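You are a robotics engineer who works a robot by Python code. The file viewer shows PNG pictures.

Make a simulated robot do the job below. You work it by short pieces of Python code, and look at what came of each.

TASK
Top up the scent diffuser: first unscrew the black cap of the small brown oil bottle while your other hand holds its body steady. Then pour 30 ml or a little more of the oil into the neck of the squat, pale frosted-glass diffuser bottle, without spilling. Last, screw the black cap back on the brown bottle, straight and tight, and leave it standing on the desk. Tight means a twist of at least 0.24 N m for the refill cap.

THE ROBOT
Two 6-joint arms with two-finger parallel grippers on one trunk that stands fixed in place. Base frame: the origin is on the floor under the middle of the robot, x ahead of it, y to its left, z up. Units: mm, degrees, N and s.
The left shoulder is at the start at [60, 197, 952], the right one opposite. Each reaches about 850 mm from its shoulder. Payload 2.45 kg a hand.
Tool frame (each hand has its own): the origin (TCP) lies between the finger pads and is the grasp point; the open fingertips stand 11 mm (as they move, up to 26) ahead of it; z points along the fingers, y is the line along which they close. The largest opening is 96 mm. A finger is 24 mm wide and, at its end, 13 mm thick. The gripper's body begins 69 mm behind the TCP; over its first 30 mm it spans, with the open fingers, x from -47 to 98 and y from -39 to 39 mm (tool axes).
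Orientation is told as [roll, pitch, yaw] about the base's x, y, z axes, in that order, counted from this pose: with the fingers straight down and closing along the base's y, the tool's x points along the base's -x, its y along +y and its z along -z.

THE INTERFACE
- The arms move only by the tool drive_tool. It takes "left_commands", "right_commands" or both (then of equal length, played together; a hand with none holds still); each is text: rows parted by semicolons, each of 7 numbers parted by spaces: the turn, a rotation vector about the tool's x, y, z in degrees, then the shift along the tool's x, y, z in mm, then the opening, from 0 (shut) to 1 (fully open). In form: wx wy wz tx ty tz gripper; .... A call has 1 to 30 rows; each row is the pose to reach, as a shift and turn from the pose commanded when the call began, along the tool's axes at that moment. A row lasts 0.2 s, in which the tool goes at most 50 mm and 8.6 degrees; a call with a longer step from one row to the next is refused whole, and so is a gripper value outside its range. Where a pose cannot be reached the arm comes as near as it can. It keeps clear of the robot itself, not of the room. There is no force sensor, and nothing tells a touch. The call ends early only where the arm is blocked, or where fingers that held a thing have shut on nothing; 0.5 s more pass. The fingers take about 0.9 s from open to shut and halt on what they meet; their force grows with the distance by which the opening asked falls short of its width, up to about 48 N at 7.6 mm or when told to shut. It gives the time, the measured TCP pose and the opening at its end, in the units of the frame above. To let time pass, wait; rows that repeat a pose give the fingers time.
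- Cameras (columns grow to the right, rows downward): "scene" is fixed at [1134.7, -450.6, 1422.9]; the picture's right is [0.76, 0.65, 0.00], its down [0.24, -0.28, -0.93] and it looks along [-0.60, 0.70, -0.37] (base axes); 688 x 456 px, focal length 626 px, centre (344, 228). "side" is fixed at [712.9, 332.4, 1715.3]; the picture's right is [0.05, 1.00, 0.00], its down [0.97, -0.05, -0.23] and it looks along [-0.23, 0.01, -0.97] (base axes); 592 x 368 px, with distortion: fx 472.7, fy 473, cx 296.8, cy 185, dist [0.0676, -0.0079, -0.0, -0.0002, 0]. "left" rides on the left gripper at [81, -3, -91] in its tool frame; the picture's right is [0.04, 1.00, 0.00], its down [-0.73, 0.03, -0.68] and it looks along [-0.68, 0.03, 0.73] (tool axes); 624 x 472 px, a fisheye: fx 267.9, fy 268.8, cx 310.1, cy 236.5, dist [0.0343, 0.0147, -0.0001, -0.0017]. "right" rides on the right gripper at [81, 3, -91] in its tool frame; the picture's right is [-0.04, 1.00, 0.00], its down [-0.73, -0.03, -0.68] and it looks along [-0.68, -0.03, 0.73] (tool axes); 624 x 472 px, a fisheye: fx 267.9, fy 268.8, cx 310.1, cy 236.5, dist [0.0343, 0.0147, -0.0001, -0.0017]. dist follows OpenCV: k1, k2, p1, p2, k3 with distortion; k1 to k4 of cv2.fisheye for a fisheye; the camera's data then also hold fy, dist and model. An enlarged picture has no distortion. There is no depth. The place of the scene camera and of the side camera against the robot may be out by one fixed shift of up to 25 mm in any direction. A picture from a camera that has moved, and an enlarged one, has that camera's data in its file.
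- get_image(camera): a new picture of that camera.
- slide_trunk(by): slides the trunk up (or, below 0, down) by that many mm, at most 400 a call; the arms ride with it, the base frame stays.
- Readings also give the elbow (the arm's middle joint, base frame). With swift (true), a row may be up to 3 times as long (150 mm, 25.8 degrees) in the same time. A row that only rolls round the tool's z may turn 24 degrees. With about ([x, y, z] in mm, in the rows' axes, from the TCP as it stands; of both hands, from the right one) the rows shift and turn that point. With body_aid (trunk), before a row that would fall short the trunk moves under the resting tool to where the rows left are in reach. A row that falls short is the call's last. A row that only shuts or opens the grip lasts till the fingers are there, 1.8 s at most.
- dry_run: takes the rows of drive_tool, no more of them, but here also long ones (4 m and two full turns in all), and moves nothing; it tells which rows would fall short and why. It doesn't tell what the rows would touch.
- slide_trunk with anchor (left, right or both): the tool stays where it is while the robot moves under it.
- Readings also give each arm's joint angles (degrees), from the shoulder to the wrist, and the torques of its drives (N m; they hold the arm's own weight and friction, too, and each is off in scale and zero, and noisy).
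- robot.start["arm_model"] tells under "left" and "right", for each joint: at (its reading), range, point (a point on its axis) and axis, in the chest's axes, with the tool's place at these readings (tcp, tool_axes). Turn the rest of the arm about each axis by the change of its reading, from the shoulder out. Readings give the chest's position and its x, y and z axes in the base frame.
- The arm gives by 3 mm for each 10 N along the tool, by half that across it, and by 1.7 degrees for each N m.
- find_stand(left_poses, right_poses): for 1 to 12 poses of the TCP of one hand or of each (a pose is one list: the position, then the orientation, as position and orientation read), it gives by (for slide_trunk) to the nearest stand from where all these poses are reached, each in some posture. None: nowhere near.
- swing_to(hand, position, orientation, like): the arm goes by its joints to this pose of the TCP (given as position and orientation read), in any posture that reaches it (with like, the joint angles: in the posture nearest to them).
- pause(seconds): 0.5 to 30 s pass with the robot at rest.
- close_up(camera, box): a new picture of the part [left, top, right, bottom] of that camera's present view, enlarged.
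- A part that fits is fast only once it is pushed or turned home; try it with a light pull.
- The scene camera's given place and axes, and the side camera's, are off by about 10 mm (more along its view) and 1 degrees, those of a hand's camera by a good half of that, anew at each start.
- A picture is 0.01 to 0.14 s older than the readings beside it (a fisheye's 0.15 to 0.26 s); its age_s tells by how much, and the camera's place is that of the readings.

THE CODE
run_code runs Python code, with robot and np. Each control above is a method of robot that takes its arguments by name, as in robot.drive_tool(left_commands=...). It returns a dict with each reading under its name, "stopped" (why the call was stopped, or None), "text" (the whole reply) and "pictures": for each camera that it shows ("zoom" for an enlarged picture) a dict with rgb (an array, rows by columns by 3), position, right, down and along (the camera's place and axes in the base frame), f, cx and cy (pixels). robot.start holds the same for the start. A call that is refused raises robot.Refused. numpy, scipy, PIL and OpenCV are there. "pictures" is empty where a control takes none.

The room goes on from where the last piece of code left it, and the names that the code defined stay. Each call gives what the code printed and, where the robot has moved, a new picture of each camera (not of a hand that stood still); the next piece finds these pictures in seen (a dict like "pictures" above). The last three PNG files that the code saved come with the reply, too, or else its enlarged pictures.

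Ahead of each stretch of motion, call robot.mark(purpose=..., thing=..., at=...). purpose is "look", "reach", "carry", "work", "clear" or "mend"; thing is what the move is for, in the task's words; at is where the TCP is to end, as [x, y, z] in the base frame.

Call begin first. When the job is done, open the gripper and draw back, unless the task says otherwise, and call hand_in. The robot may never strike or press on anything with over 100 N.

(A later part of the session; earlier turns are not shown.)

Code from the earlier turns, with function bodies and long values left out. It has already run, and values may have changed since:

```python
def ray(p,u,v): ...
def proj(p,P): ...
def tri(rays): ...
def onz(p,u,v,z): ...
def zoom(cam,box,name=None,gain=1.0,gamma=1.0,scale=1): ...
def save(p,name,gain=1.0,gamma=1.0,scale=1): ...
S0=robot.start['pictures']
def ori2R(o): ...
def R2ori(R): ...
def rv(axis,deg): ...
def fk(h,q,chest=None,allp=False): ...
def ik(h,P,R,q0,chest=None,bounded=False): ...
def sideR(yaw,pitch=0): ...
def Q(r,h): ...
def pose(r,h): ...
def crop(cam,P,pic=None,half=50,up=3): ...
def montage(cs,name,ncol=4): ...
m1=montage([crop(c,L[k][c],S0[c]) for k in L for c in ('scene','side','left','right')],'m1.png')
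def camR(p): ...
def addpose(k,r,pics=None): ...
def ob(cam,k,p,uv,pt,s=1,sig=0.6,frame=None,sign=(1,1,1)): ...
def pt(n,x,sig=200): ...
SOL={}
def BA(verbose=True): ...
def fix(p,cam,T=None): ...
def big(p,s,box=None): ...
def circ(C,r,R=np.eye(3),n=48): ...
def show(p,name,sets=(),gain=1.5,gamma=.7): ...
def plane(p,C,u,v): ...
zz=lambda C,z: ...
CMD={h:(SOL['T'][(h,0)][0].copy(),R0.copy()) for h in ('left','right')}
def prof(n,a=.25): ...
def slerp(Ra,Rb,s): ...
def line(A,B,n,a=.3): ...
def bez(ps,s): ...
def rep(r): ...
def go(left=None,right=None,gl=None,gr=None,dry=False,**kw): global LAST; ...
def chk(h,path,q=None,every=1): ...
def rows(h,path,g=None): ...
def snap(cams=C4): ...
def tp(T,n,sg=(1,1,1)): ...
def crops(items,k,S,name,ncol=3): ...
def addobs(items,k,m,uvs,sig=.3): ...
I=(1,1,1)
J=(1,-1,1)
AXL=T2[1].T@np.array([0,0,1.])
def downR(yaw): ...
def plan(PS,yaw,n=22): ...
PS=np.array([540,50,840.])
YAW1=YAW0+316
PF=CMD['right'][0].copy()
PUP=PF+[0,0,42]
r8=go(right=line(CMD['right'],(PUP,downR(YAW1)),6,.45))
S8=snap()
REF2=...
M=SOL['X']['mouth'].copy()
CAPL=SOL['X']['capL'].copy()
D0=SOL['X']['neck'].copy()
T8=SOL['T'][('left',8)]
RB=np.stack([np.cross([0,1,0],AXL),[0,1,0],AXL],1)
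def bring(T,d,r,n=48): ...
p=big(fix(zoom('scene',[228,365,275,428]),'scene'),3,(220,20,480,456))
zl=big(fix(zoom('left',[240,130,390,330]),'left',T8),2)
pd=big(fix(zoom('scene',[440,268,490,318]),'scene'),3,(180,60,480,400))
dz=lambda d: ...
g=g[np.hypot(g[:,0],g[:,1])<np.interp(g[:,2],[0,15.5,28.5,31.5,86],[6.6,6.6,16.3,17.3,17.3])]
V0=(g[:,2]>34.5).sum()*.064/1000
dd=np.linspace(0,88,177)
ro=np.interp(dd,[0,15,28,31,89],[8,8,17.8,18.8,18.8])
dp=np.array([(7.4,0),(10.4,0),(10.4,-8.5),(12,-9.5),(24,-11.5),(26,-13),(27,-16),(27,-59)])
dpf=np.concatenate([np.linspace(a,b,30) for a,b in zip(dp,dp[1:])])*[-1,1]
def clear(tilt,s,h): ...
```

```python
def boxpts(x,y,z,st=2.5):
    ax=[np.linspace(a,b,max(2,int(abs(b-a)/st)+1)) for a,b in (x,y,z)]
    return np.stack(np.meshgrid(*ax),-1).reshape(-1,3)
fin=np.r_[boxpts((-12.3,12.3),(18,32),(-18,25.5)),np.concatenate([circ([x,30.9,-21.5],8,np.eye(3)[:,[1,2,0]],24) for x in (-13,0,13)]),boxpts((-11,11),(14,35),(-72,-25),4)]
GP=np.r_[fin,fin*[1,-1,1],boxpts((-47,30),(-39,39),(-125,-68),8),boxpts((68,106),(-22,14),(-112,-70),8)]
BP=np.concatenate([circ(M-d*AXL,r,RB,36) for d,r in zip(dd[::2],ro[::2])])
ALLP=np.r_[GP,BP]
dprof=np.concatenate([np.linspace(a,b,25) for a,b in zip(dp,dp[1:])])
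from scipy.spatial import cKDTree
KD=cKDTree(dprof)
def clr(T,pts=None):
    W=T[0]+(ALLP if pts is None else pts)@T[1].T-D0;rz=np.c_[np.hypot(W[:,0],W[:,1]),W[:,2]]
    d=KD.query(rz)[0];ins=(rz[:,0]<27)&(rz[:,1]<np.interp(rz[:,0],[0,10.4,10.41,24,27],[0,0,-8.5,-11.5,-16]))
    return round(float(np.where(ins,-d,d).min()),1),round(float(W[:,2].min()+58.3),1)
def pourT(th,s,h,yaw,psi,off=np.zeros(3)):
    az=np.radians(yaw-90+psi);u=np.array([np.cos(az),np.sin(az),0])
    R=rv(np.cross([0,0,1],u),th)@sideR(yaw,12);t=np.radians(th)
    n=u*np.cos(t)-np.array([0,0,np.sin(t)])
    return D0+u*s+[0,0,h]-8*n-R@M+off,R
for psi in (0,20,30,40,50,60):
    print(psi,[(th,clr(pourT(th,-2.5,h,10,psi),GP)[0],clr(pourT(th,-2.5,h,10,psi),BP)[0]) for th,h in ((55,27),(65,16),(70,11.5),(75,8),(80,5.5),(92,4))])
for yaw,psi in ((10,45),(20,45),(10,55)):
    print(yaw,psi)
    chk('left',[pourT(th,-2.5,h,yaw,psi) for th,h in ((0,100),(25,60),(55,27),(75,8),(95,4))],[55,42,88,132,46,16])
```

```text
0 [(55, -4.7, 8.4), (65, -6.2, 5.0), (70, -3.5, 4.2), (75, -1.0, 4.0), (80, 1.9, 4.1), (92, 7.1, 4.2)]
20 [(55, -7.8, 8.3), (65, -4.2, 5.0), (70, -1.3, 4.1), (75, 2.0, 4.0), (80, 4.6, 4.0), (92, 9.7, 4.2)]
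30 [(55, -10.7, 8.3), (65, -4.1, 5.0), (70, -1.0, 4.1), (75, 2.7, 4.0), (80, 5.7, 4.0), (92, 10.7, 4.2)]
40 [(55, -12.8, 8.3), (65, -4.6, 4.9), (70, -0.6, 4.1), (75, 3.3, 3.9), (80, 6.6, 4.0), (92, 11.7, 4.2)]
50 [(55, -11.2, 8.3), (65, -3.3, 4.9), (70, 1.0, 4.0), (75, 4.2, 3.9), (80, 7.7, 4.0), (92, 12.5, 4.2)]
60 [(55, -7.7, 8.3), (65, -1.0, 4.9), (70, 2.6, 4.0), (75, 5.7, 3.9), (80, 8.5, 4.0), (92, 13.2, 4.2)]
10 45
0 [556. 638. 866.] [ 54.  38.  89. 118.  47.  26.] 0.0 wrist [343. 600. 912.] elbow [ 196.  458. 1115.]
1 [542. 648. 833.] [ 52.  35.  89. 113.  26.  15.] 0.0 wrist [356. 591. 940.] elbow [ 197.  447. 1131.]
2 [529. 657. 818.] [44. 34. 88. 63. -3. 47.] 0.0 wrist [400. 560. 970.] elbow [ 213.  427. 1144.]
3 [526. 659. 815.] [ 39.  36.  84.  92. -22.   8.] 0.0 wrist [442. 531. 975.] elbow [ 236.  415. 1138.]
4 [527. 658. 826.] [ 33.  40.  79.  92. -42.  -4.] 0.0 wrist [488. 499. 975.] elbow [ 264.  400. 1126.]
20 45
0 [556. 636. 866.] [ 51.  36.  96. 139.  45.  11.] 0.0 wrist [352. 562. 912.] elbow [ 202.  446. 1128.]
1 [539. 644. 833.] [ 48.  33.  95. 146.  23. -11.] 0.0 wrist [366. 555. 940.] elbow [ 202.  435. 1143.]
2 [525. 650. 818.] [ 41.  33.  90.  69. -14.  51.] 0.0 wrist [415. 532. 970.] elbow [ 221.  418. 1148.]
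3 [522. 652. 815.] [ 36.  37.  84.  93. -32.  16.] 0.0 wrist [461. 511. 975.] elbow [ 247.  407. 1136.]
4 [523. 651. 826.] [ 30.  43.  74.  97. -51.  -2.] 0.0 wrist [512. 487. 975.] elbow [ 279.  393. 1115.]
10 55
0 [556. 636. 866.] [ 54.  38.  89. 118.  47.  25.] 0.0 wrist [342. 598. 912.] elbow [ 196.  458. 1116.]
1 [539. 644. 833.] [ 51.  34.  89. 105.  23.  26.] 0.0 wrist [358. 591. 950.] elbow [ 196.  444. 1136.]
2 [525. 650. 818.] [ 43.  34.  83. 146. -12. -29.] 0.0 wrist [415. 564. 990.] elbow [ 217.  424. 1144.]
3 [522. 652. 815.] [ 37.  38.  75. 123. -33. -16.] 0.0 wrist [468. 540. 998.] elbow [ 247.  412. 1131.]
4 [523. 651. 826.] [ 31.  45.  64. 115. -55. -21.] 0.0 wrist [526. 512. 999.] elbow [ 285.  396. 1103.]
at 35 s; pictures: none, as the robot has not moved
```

```python
FS={c:fix(S0[c],c) for c in ('scene','side')}
o,d1=ray(FS['side'],382,366);_,d2=ray(FS['side'],590,122);n=np.cross(d1,d2)
for uv in ((464,146),(686,343)):
    o2,d=ray(FS['scene'],*uv);P=o2+d*((o-o2)@n)/(d@n);print('TV lower edge',P,P[:2]@[.718,.696])
for psi in (20,30,60,70):
  print(psi,[(th,clr(pourT(th,-4.5,h,10,psi),GP)) for th,h in ((65,16),(70,11.5),(73,9),(75,8))])
  for yaw in (-20,-10,0,10,20):
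    q=np.array([55,42,88,110,46,16.]);qs=[];em=0
    for th in range(30,96,5):
        q,e=ik('left',*pourT(th,-4,np.interp(th,[30,55,75,95],[60,27,8,4]),yaw,psi),q);qs.append(q)
        if th>=55: em=max(em,e)
    qs=np.array(qs);print('  ',yaw,'err',round(em,1),'minq5',np.abs(qs[:,4]).min().round(),qs[5].round(),qs[9].round(),qs[-1].round())
```

```text
TV lower edge [ 441.58  815.06 1044.83] 884.3385269275265
TV lower edge [1051.55  199.19 1060.7 ] 893.6439406563081
20 [(65, (-2.2, 21.1)), (70, (1.0, 20.6)), (73, (2.8, 20.7)), (75, (3.9, 21.5))]
   -20 err 0.0 minq5 37.0 [57. 50. 60. 78. 47.  4.] [ 56.  47.  69.  93.  39. -29.] [ 54.  44.  78. 113.  37. -66.]
   -10 err 0.0 minq5 33.0 [ 56.  45.  74.  96.  37. -10.] [ 54.  43.  80. 116.  33. -47.] [ 52.  41.  86. 138.  35. -85.]
   0 err 0.0 minq5 31.0 [ 54.  41.  84. 120.  32. -29.] [ 51.  40.  88. 143.  31. -68.] [  49.   40.   92.  162.   37. -103.]
   10 err 0.0 minq5 31.0 [ 51.  38.  91. 148.  31. -50.] [ 48.  39.  94. 169.  34. -86.] [  45.   39.   96.  184.   41. -116.]
   20 err 0.0 minq5 33.0 [ 47.  37.  96. 174.  34. -68.] [  44.   39.   97.  191.   39. -100.] [  40.   40.   97.  202.   47. -126.]
30 [(65, (-2.1, 20.1)), (70, (1.5, 19.5)), (73, (3.4, 19.6)), (75, (4.7, 20.4))]
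   -20 err 0.0 minq5 20.0 [55. 46. 65. 69. 38. 14.] [ 53.  42.  75.  88.  25. -21.] [ 50.  39.  84. 133.  21. -81.]
   -10 err 0.0 minq5 17.0 [54. 41. 76. 87. 28.  1.] [ 50.  39.  83. 121.  18. -47.] [  46.   37.   89.  170.   22. -111.]
   0 err 0.0 minq5 17.0 [ 51.  38.  85. 117.  20. -22.] [ 47.  37.  89. 165.  17. -84.] [  43.   37.   92.  198.   27. -131.]
   10 err 0.0 minq5 19.0 [ 48.  36.  91. 157.  19. -55.] [  44.   36.   93.  198.   23. -109.] [  39.   38.   93.  218.   35. -142.]
   20 err 0.0 minq5 23.0 [ 44.  35.  95. 192.  24. -81.] [  40.   37.   94.  219.   31. -121.] [  35.   39.   92.  233.   43. -148.]
60 [(65, (1.0, 23.3)), (70, (4.5, 22.9)), (73, (6.4, 23.0)), (75, (7.6, 23.8))]
   -20 err 0.0 minq5 33.0 [50. 42. 60. 20. 39. 75.] [ 43.  41.  64. -17.  33. 101.] [ 36.  42.  65. -53.  40. 126.]
   -10 err 0.0 minq5 28.0 [48. 38. 69. 14. 29. 89.] [ 41.  40.  68. -30.  32. 122.] [ 34.  43.  63. -56.  47. 137.]
   0 err 0.0 minq5 20.0 [ 46.  36.  76.  -0.  21. 111.] [ 39.  39.  70. -41.  35. 142.] [ 32.  46.  59. -57.  55. 146.]
   10 err 0.0 minq5 10.0 [ 43.  34.  81. -26.  18. 146.] [ 37.  40.  70. -48.  40. 158.] [ 31.  49.  54. -56.  63. 153.]
   20 err 0.0 minq5 2.0 [ 40.  34.  83. 129. -20.  -0.] [ 34.  41.  69. 129. -46.  -9.] [ 30.  53.  45. 126. -72. -22.]
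70 [(65, (2.8, 26.4)), (70, (5.9, 26.1)), (73, (7.6, 26.3)), (75, (8.7, 27.1))]
   -20 err 0.0 minq5 48.0 [48. 44. 53. 12. 48. 89.] [ 41.  46.  51. -18.  51. 108.] [ 34.  51.  44. -43.  62. 120.]
   -10 err 0.0 minq5 38.0 [ 47.  40.  63.   7.  39. 102.] [ 40.  44.  55. -24.  50. 123.] [ 33.  53.  40. -44.  69. 129.]
   0 err 0.0 minq5 27.0 [ 45.  37.  70.  -2.  32. 120.] [ 38.  44.  57. -30.  51. 138.] [ 32.  57.  32. -44.  77. 135.]
   10 err 1.4 minq5 15.0 [ 42.  35.  75. -16.  28. 143.] [ 37.  44.  58. -34.  53. 152.] [ 32.  66.  13. -43.  88. 138.]
   20 err 8.6 minq5 4.0 [ 40.  35.  78. -31.  28. 167.] [ 35.  45.  57. -37.  57. 164.] [ 31.  66.  13. -43.  91. 148.]
at 35 s; pictures: none, as the robot has not moved
```

```python
YP,PSI=-15,60
UP=np.array([np.cos(np.radians(-45)),np.sin(np.radians(-45)),0]);VP=np.cross([0,0,1],UP)
OFF=np.array([0.3,0.6,-1.3])
Tpre=pourT(58,-12,23,YP,PSI,OFF)
sm=lambda x:(lambda y:y*y*(3-2*y))(np.clip(x,0,1))
def carry(Tend,th,n=30):
    out=[]
    for i,t in enumerate(prof(n,.35)):
        tt=(i+1)/n
        P=bez([PS,PS+[15,200,10],Tend[0]+[-45,-130,55],Tend[0]],t)
        out.append((P,rv(VP,th*sm((tt-.4)/.6))@sideR(-45+30*sm(t/.7),12)))
    return out
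pc=carry(Tpre,58)
chk('left',pc,every=2)
print([clr((P-OFF,R)) for P,R in pc[14:]])
print(robot.dry_run(left_commands=rows('left',pc))['text'])
```

```text
0 [540.  51. 840.] [  5.  43. 129. 132.  59.  -9.] 0.0 wrist [387. 205. 886.] elbow [ 314.  294. 1150.]
2 [541.  63. 841.] [  7.  43. 129. 130.  59.  -8.] 0.0 wrist [387. 216. 887.] elbow [ 311.  302. 1150.]
4 [542.  88. 842.] [ 11.  41. 129. 126.  58.  -7.] 0.0 wrist [387. 239. 888.] elbow [ 302.  318. 1151.]
6 [542. 125. 844.] [ 16.  39. 128. 121.  58.  -4.] 0.0 wrist [383. 272. 890.] elbow [ 289.  340. 1153.]
8 [540. 177. 846.] [ 23.  36. 128. 116.  58.  -1.] 0.0 wrist [372. 314. 893.] elbow [ 269.  364. 1156.]
10 [536. 244. 849.] [ 31.  33. 127. 112.  59.   2.] 0.0 wrist [355. 364. 895.] elbow [ 243.  389. 1159.]
12 [529. 316. 851.] [ 39.  31. 124. 109.  59.   6.] 0.0 wrist [336. 414. 899.] elbow [ 218.  408. 1161.]
14 [522. 386. 852.] [ 45.  28. 120. 105.  55.  11.] 0.0 wrist [323. 461. 913.] elbow [ 195.  418. 1167.]
16 [516. 455. 851.] [ 49.  27. 113.  99.  49.  18.] 0.0 wrist [317. 508. 932.] elbow [ 179.  424. 1170.]
18 [513. 520. 847.] [ 52.  28. 102.  86.  43.  29.] 0.0 wrist [322. 557. 953.] elbow [ 174.  432. 1165.]
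20 [513. 577. 840.] [53. 30. 90. 69. 38. 42.] 0.0 wrist [336. 600. 971.] elbow [ 179.  441. 1151.]
22 [516. 617. 832.] [53. 33. 80. 51. 35. 56.] 0.0 wrist [355. 624. 985.] elbow [ 189.  447. 1137.]
24 [520. 645. 825.] [51. 36. 73. 35. 33. 68.] 0.0 wrist [377. 635. 993.] elbow [ 201.  449. 1125.]
26 [524. 662. 819.] [50. 39. 68. 22. 33. 78.] 0.0 wrist [395. 637. 997.] elbow [ 212.  449. 1115.]
28 [527. 669. 816.] [49. 40. 65. 14. 33. 83.] 0.0 wrist [406. 637. 999.] elbow [ 219.  449. 1109.]
29 [527. 670. 815.] [49. 40. 65. 13. 33. 84.] 0.0 wrist [408. 636. 999.] elbow [ 220.  449. 1108.]
[(183.4, 56.6), (158.4, 55.4), (131.0, 53.6), (98.9, 51.3), (69.5, 48.5), (44.5, 45.2), (28.8, 41.7), (21.0, 38.4), (17.0, 35.3), (15.2, 32.5), (8.0, 30.2), (2.9, 28.3), (0.9, 26.9), (1.8, 26.0), (2.9, 25.4), (3.2, 25.2)]
every row is in reach
at 35 s; pictures: scene, side
```

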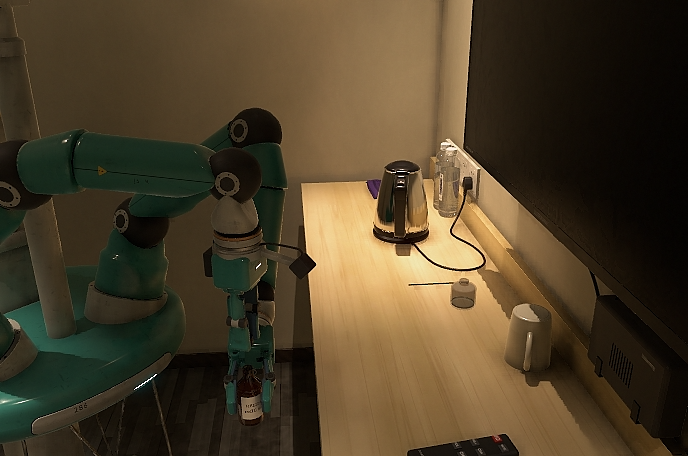

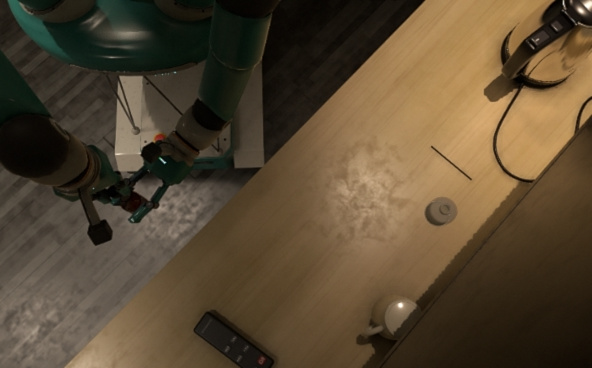

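```python
def carry(Tend,th,n=30):
    out=[]
    for i,t in enumerate(prof(n,.35)):
        tt=(i+1)/n
        P=bez([PS,PS+[15,200,10],Tend[0]+[-65,-60,65],Tend[0]],t)
        out.append((P,rv(VP,th*sm((tt-.35)/.65))@sideR(-45+30*sm(t/.7),12)))
    return out
Tpre=pourT(62,-15,24,YP,PSI,OFF)
pc=carry(Tpre,62)
cl=[clr((P-OFF,R)) for P,R in pc];print(cl[14:]);chk('left',pc,every=5)
t=robot.dry_run(left_commands=rows('left',pc))['text'];print(t)
assert t.startswith('every row') and min(c[0] for c in cl)>7
robot.mark(purpose='carry',thing='brown oil bottle',at=[float(x) for x in Tpre[0]])
r9=go(left=pc)
S9=snap();addpose(9,r9,S9)
it7=[('scene','mouth','left',I),('side','mouth','left',I),('left','neck',None,None,1.0),('left','mouth','left',I,1.0),('scene','knL','left',I),('scene','knL','left',J),('side','knL','left',I),('side','knL','left',J),('left','stickB',None,None)]
m7=crops(it7,9,S9,'m7.png')
zoom('scene',[410,220,500,320],'a.png',1.5,.8,2);
```

```text
[(167.7, 61.3), (138.3, 60.8), (105.0, 59.7), (76.4, 58.1), (54.7, 55.9), (41.9, 53.0), (36.2, 49.8), (33.5, 46.4), (27.9, 43.2), (21.0, 40.1), (14.8, 37.4), (11.0, 35.2), (9.3, 33.3), (8.9, 30.9), (9.1, 29.5), (9.1, 29.0)]
0 [540.  51. 840.] [  5.  43. 129. 132.  59.  -9.] 0.0 wrist [387. 205. 886.] elbow [ 314.  294. 1150.]
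5 [542. 106. 843.] [ 13.  40. 128. 123.  58.  -5.] 0.0 wrist [385. 256. 889.] elbow [ 296.  329. 1152.]
10 [531. 258. 852.] [ 33.  32. 126. 109.  59.   4.] 0.0 wrist [351. 377. 899.] elbow [ 235.  394. 1161.]
15 [509. 451. 858.] [ 49.  25. 113.  94.  49.  21.] 0.0 wrist [314. 510. 943.] elbow [ 173.  420. 1177.]
20 [502. 606. 847.] [54. 30. 85. 58. 38. 51.] 0.0 wrist [335. 620. 992.] elbow [ 176.  442. 1152.]
25 [517. 665. 826.] [50. 37. 68. 19. 33. 79.] 0.0 wrist [ 392.  637. 1007.] elbow [ 209.  447. 1121.]
29 [524. 673. 819.] [48. 40. 65.  5. 33. 89.] 0.0 wrist [ 414.  630. 1007.] elbow [ 222.  445. 1112.]
every row is in reach
t 41.1 stopped None chest [-0.7, 0.4, 951.7]
left [523.2 672.  821.1] err [-0.99 -1.29  1.81] [ 0.22 -0.08  0.01] w 36.3 q [47.6 38.8 65.6  5.1 32.3 89.3] tq [ -4.53 -20.26  -7.67   0.34  -0.97  -0.07]
right [539.1  50.2 953.9] err [ 0.27 -0.29  1.74] [ 0.09  0.04 -0.1 ] w 20.3 q [ -32.8   52.3   54.6  -16.7   84.5 -167.8] tq [ -5.91 -15.83  -5.38  -0.1   -0.07   0.08]
9 left reading [523.2 672.  821.1] from cam [523.9  673.09 821.11] [-0.04  0.1   0.1 ]
9 right reading [539.1  50.2 953.9] from cam [539.86  50.46 953.05] [-0.06  0.01  0.02]
at 42 s; pictures: scene, left, side, m7.png, a.png
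```

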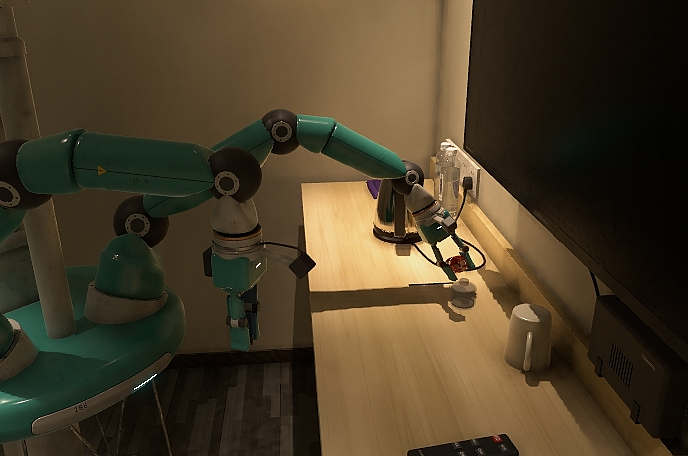

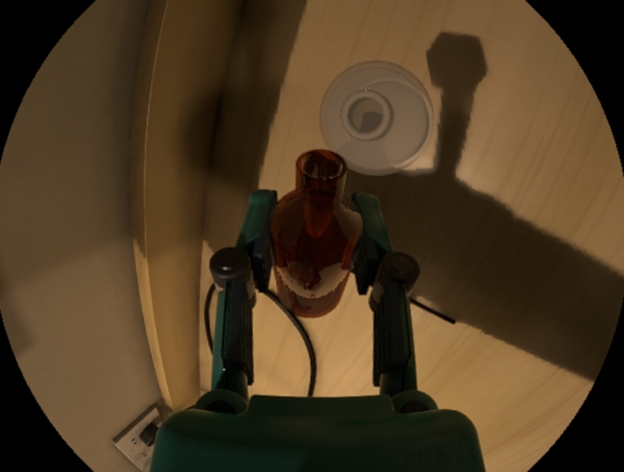

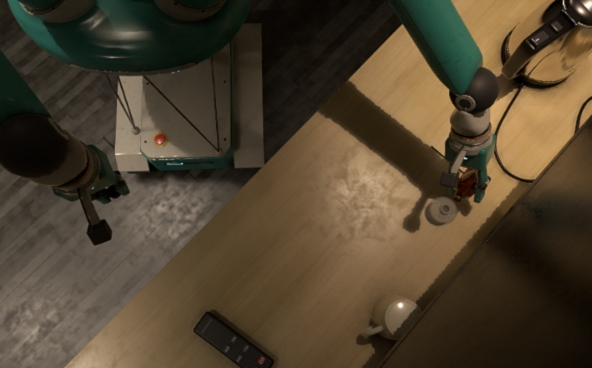

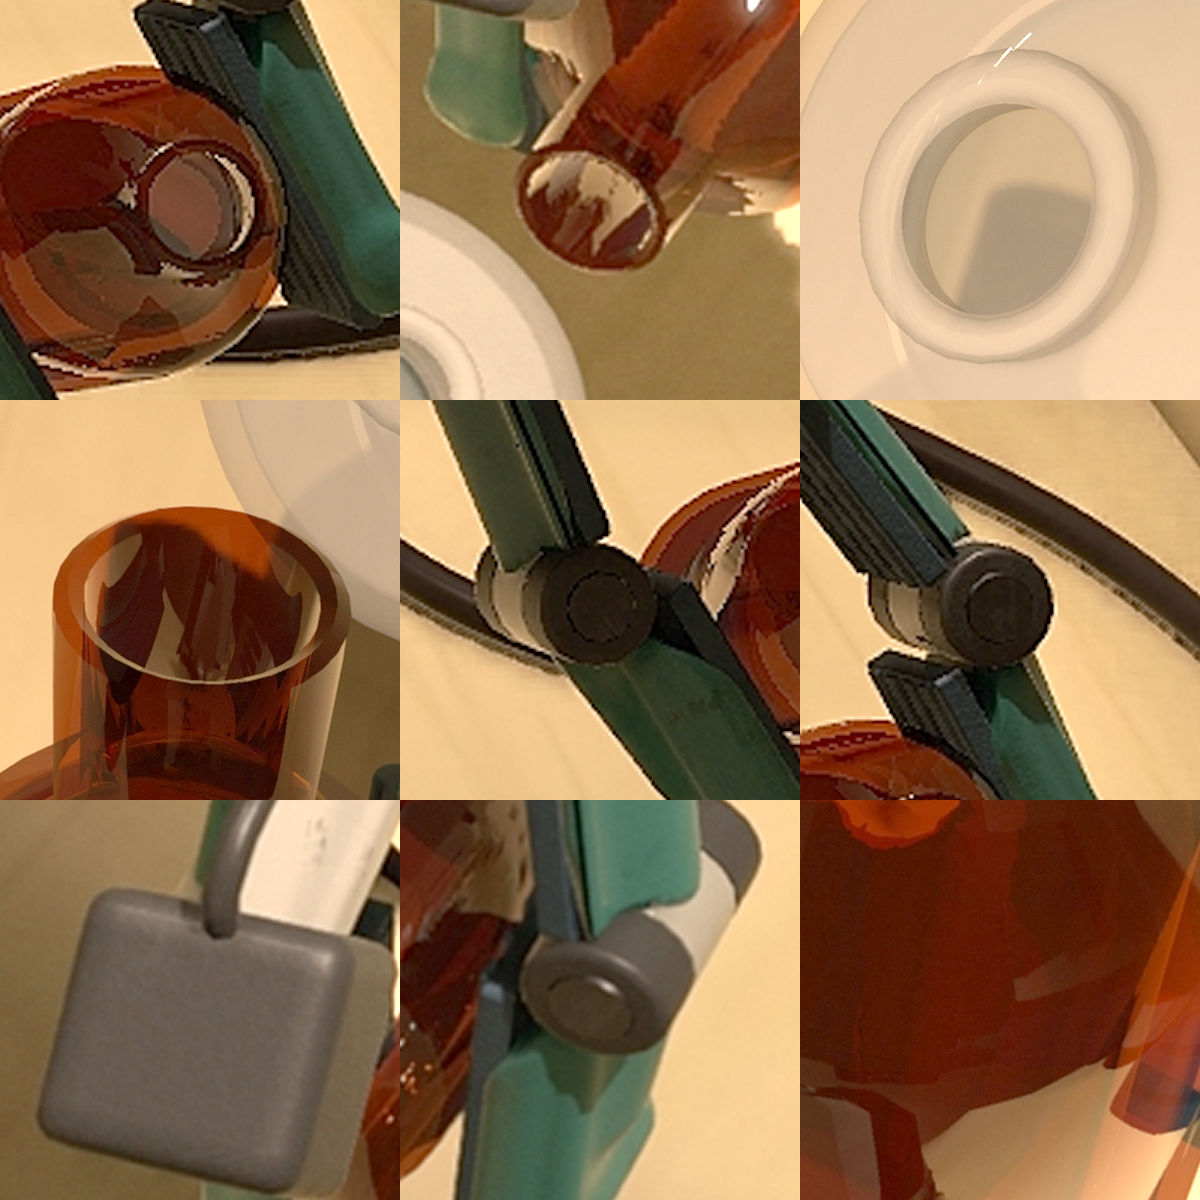

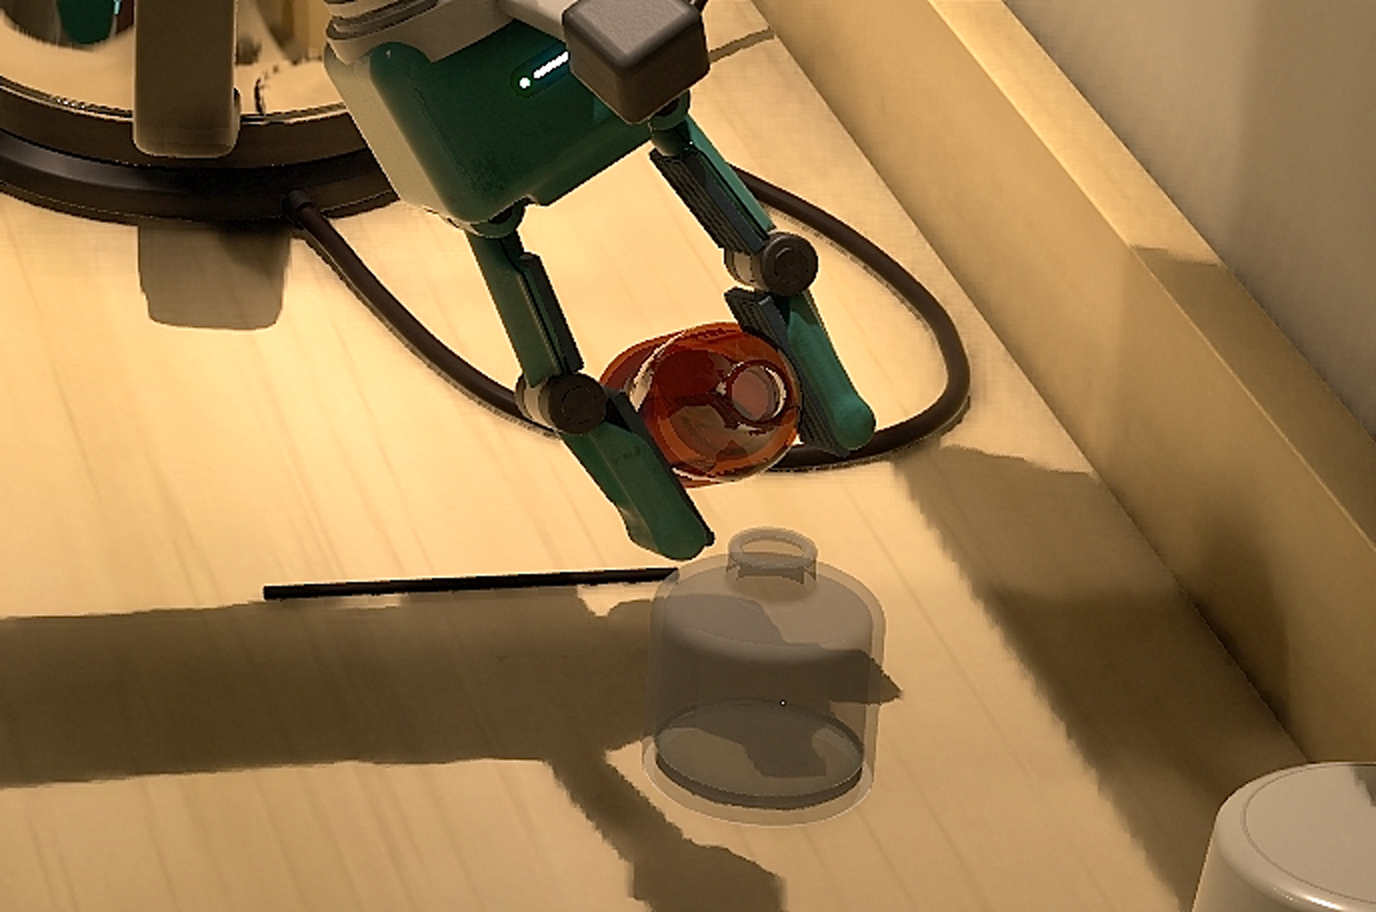

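```python
addobs(it7,9,m7,[(201,203),(591,207),(1000,206),(202,603),(600,606),(1000,606),None,(588,1009),None])
BA(False)
M=SOL['X']['mouth'].copy();D0=SOL['X']['neck'].copy();T9=SOL['T'][('left',9)];print(M,D0,T9[0],CMD['left'][0])
def lip(T):
    a=T[1]@AXL;n=np.array([0,0,-1.])+a*a[2];n/=np.linalg.norm(n);L=T[0]+T[1]@M+8*n-D0
    return np.array([np.degrees(np.arccos(a[2])),L@UP,L@VP,L[2]])
print('tilt,s,lat,h',lip(T9))
OFF=(CMD['left'][0]+CMD['left'][1]@M)-(T9[0]+T9[1]@M);print(OFF)
FS={c:fix(S0[c],c) for c in ('scene','side')}
print('fixed cams only', tri([ray(fix(m7[0],'scene'),201,203),ray(fix(m7[1],'side'),591,207)])[0]-tri([ray(fix(m1[8],'scene'),155,748),ray(fix(m1[9],'side'),466,760)])[0],T9[0]+T9[1]@M-D0)
sP=lambda th:np.interp(th,[62,65,68,71,95],[-15,-9,-5,-3.5,-3.0])
hP=lambda th:np.interp(th,[62,65,68,71,75,80,85,95],[24,18,13.5,10.3,7.5,5,4.2,3.6])
PT=lambda th,off=None:pourT(th,sP(th),hP(th),YP,PSI,OFF if off is None else off)
print([(th,clr(PT(th,np.zeros(3)))[0]) for th in range(62,96,2)])
```

```text
[43.7  -0.07 -9.4 ] [564.94 631.54 810.69] [523.84 672.1  820.78] [524.19 673.29 819.29]
tilt,s,lat,h [ 61.94 -14.52  -0.34  24.03]
[ 0.29  1.2  -1.39]
fixed cams only [-13.32  12.34  31.21] [-13.17  12.69  31.09]
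[(62, 9.0), (64, 6.6), (66, 4.8), (68, 3.6), (70, 4.0), (72, 4.1), (74, 4.0), (76, 4.1), (78, 4.2), (80, 3.5), (82, 3.5), (84, 3.5), (86, 3.5), (88, 3.6), (90, 3.7), (92, 3.8), (94, 3.8)]
at 42 s; pictures: none, as the robot has not moved
```

```python
ths=[62.6,63.6,64.8,66,67.2,68.4,69.5,70.4,71.2,71.8,72.3,72.7,73.1,73.5,73.9,74.3,74.6,74.9,75.2,75.5,75.8,76.1]
robot.mark(purpose='work',thing='oil into the diffuser bottle',at=[float(x) for x in PT(92)[0]])
r10=go(left=[PT(t) for t in ths])
def look():
    a=zoom('left',[280,100,400,210],'b.png',2.2,.7);b=zoom('scene',[440,262,490,314]);c=zoom('side',[420,185,480,230])
    return a,b,c
def level(b,ds,name='a.png'):
    p=big(fix(b,'scene'),3,(180,30,480,430))
    show(p,name,[circ(D0-[0,0,d],24) for d in ds],1.9,1);return p
la,lb,lc=look()
level(lb,[52.2]);save(big(lc,3,(180,80,400,300)),'c.png',1.6,.9)
print(list(r10['pictures']))
```

```text
t 46.3 stopped None chest [-0.6, 0.3, 951.8]
left [529.5 666.  812.1] err [-1.3  -1.16 -1.05] [ 0.04  0.04 -0.18] w 36.3 q [ 41.7  39.7  66.9 -26.   32.2 113.1] tq [ -5.42 -19.63  -8.16  -0.32  -0.9    0.02]
right [539.1  50.1 953.9] err [ 0.27 -0.39  1.74] [ 0.09  0.04 -0.1 ] w 20.3 q [ -32.8   52.3   54.6  -16.7   84.5 -167.8] tq [ -6.07 -15.56  -5.12  -0.08  -0.08   0.1 ]
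[]
at 47 s; pictures: scene, left, side, b.png, a.png, c.png
```

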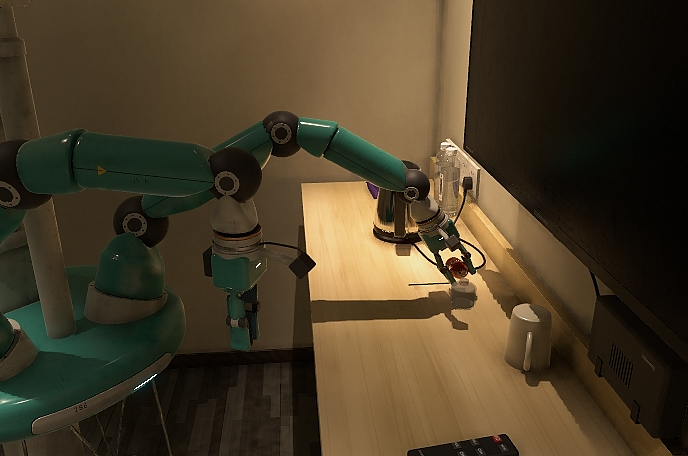

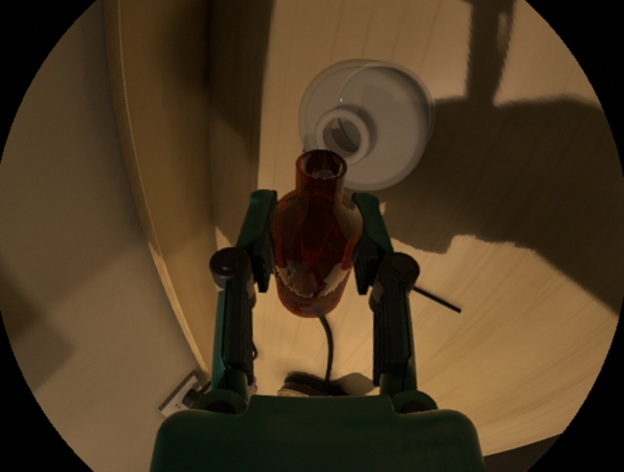

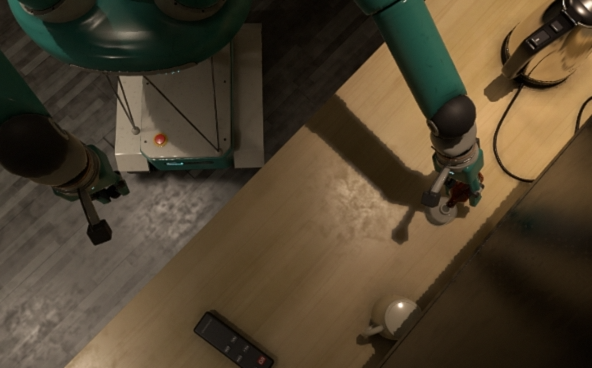

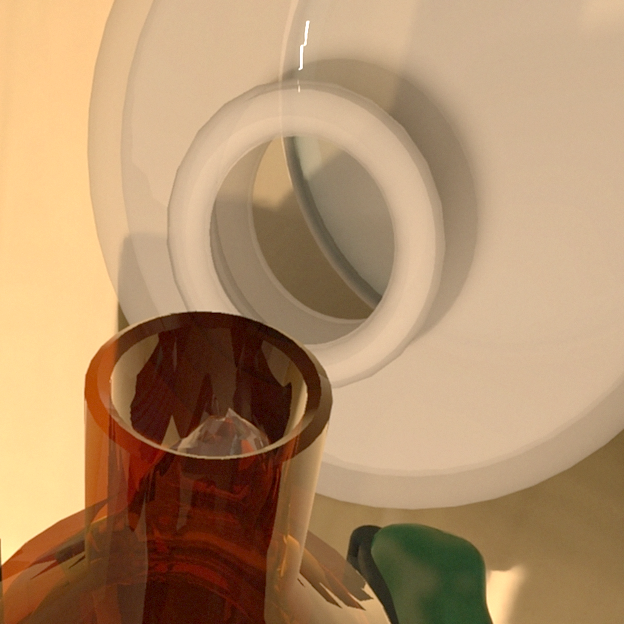

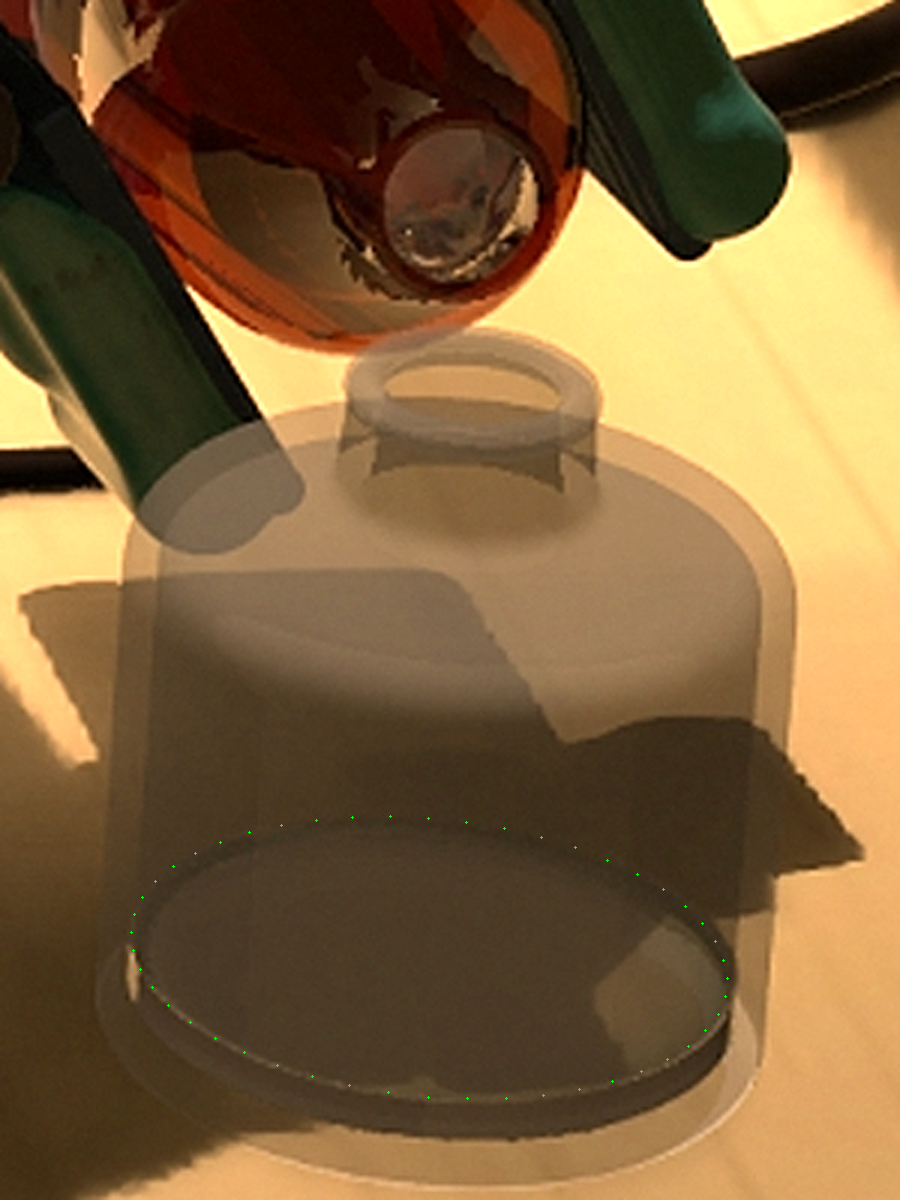

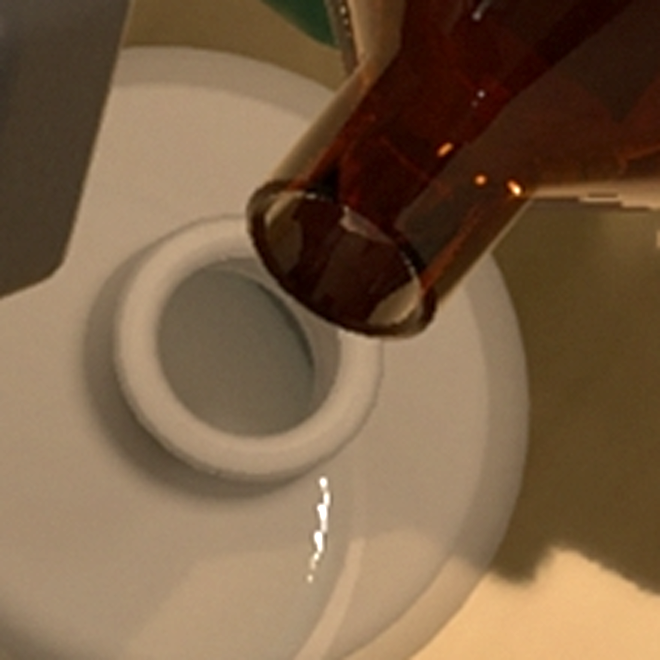

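```python
pa=big(fix(lb,'scene'),3,(180,30,480,430));pcc=big(fix(lc,'side'),3,(180,80,400,300))
def rel(m1_,m2_,n1=(473,385),n2=(249,347)):
    d=tri([ray(pa,*m1_),ray(pcc,*m2_)])[0]-tri([ray(pa,*n1),ray(pcc,*n2)])[0];return np.array([d@UP,d@VP,d[2]])
d=rel((460,205),(343,259));t=np.radians(76.1);Lp=d+8*np.array([np.cos(t),0,-np.sin(t)]);print(Lp,sP(76.1),hP(76.1))
assert abs(Lp[0]-sP(76.1))<1.3 and abs(Lp[1])<1.3 and abs(Lp[2]-hP(76.1))<1.8
ths=np.linspace(76.1,82,23)[1:]
r11=go(left=[PT(t) for t in ths])
la,lb,lc=look()
level(lb,[52.2]);save(big(lc,3,(180,80,400,300)),'c.png',1.6,.9)
```

```text
[-3.35 -0.58  5.81] -3.3937500000000003 6.950000000000003
t 52.0 stopped None chest [-0.6, 0.3, 951.8]
left [530.4 667.8 815.6] err [-0.43  0.67  0.05] [-0.02 -0.01 -0.07] w 36.3 q [ 39.6  40.4  66.3 -36.6  35.1 120.6] tq [ -5.73 -19.84  -8.6   -0.44  -0.78   0.04]
right [539.2  50.2 953.9] err [ 0.37 -0.29  1.74] [ 0.09  0.04 -0.1 ] w 20.3 q [ -32.8   52.3   54.6  -16.7   84.5 -167.8] tq [ -6.38 -15.95  -5.07  -0.11  -0.11   0.09]
at 54 s; pictures: scene, left, side, b.png, a.png, c.png
```

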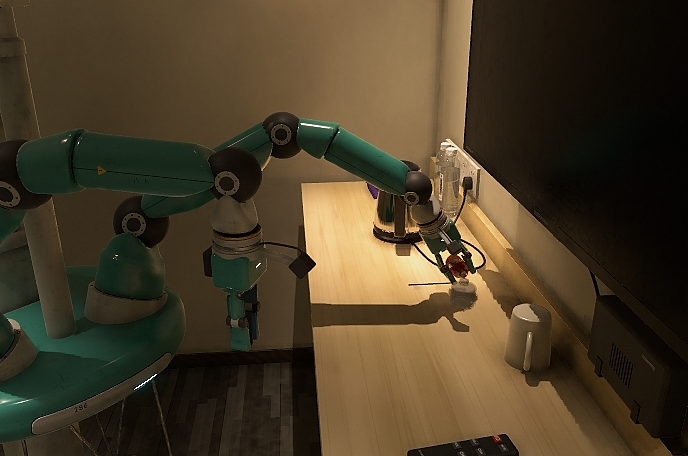

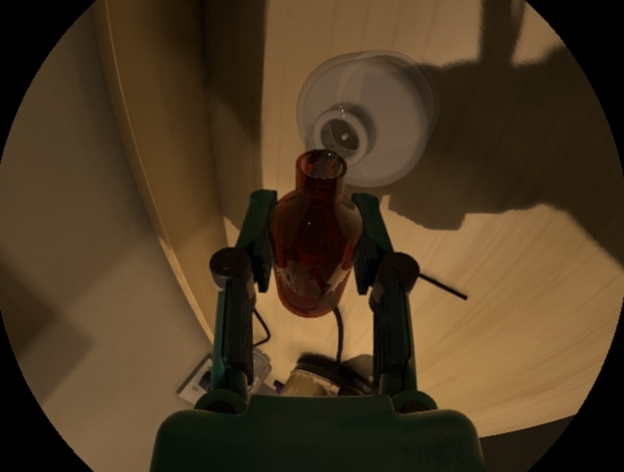

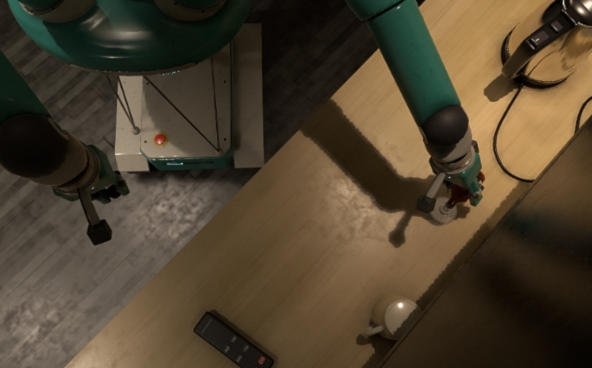

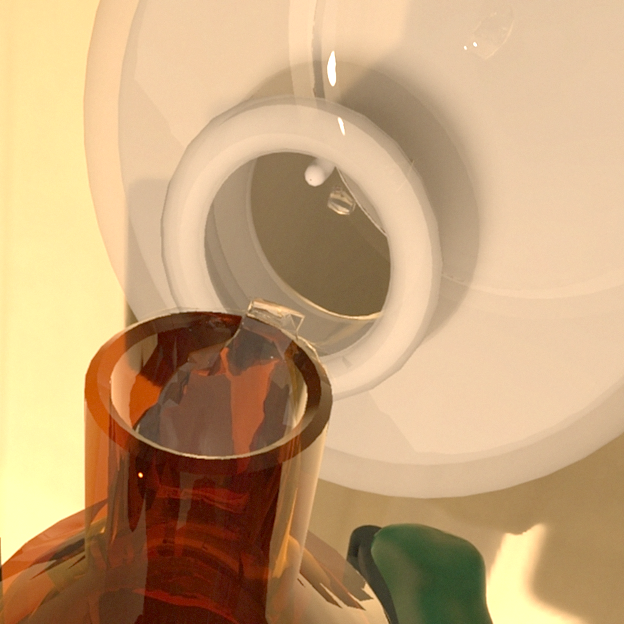

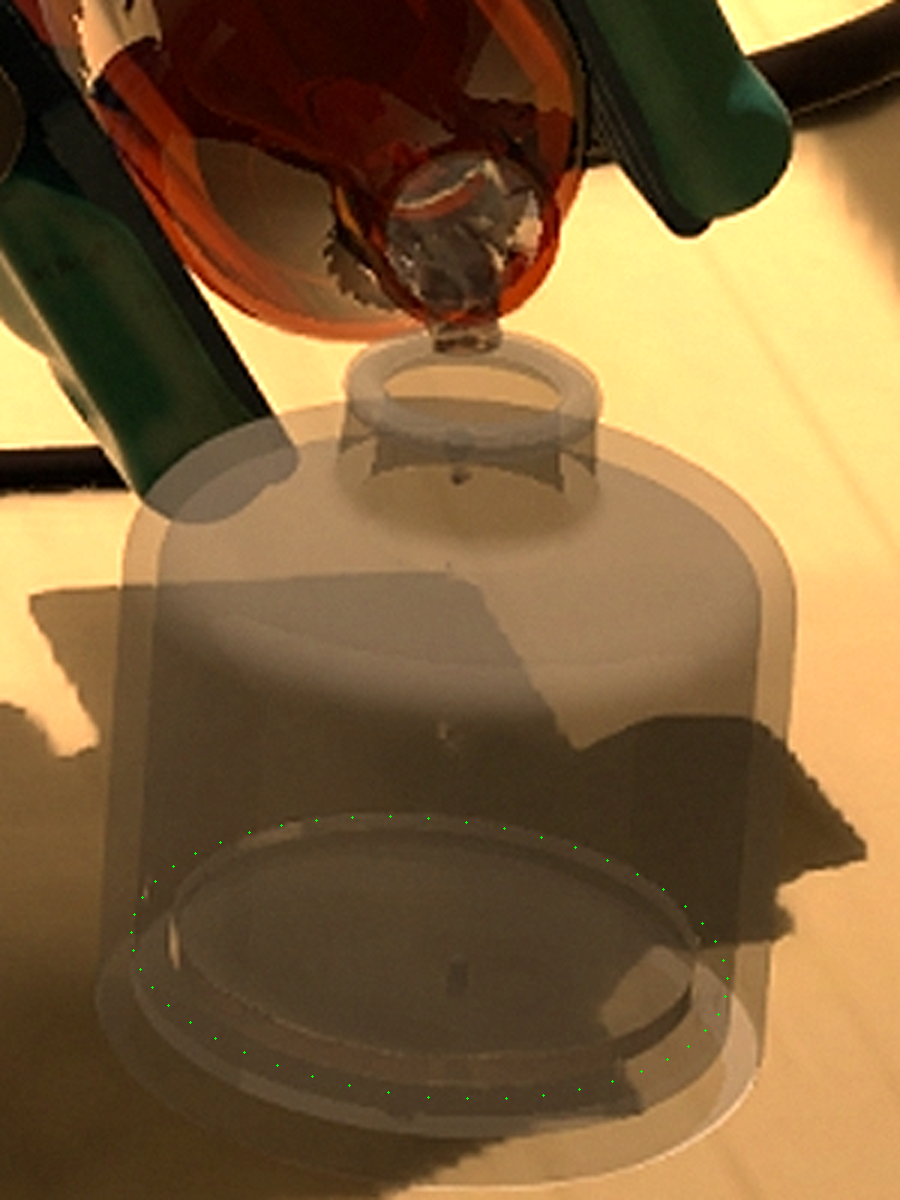

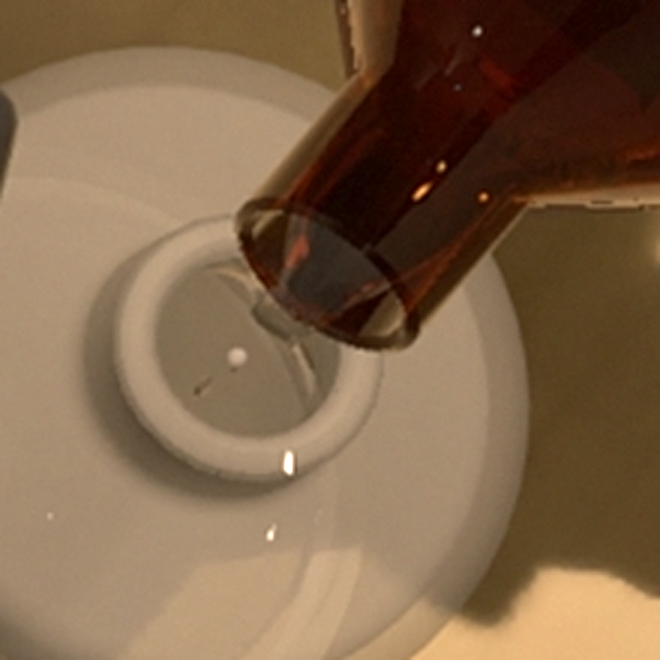

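```python
ths=np.linspace(82,90,31)[1:]
r12=go(left=[PT(t) for t in ths])
la,lb,lc=look()
level(lb,[52.2,52.2-16.6]);save(big(lc,3,(180,80,400,300)),'c.png',1.6,.9)
```

```text
t 64.7 stopped None chest [-0.6, 0.3, 951.7]
left [531.1 665.9 821.5] err [-0.32 -0.64  0.43] [-0.09 -0.03 -0.26] w 36.3 q [ 36.8  41.4  65.5 -48.7  39.9 128.2] tq [ -5.63 -20.82  -8.03  -0.62  -0.68  -0.02]
right [539.1  50.1 953.9] err [ 0.27 -0.39  1.74] [ 0.09  0.04 -0.1 ] w 20.3 q [ -32.8   52.3   54.6  -16.7   84.5 -167.8] tq [ -6.23 -15.72  -5.2   -0.08  -0.09   0.08]
at 67 s; pictures: scene, left, side, b.png, a.png, c.png
```

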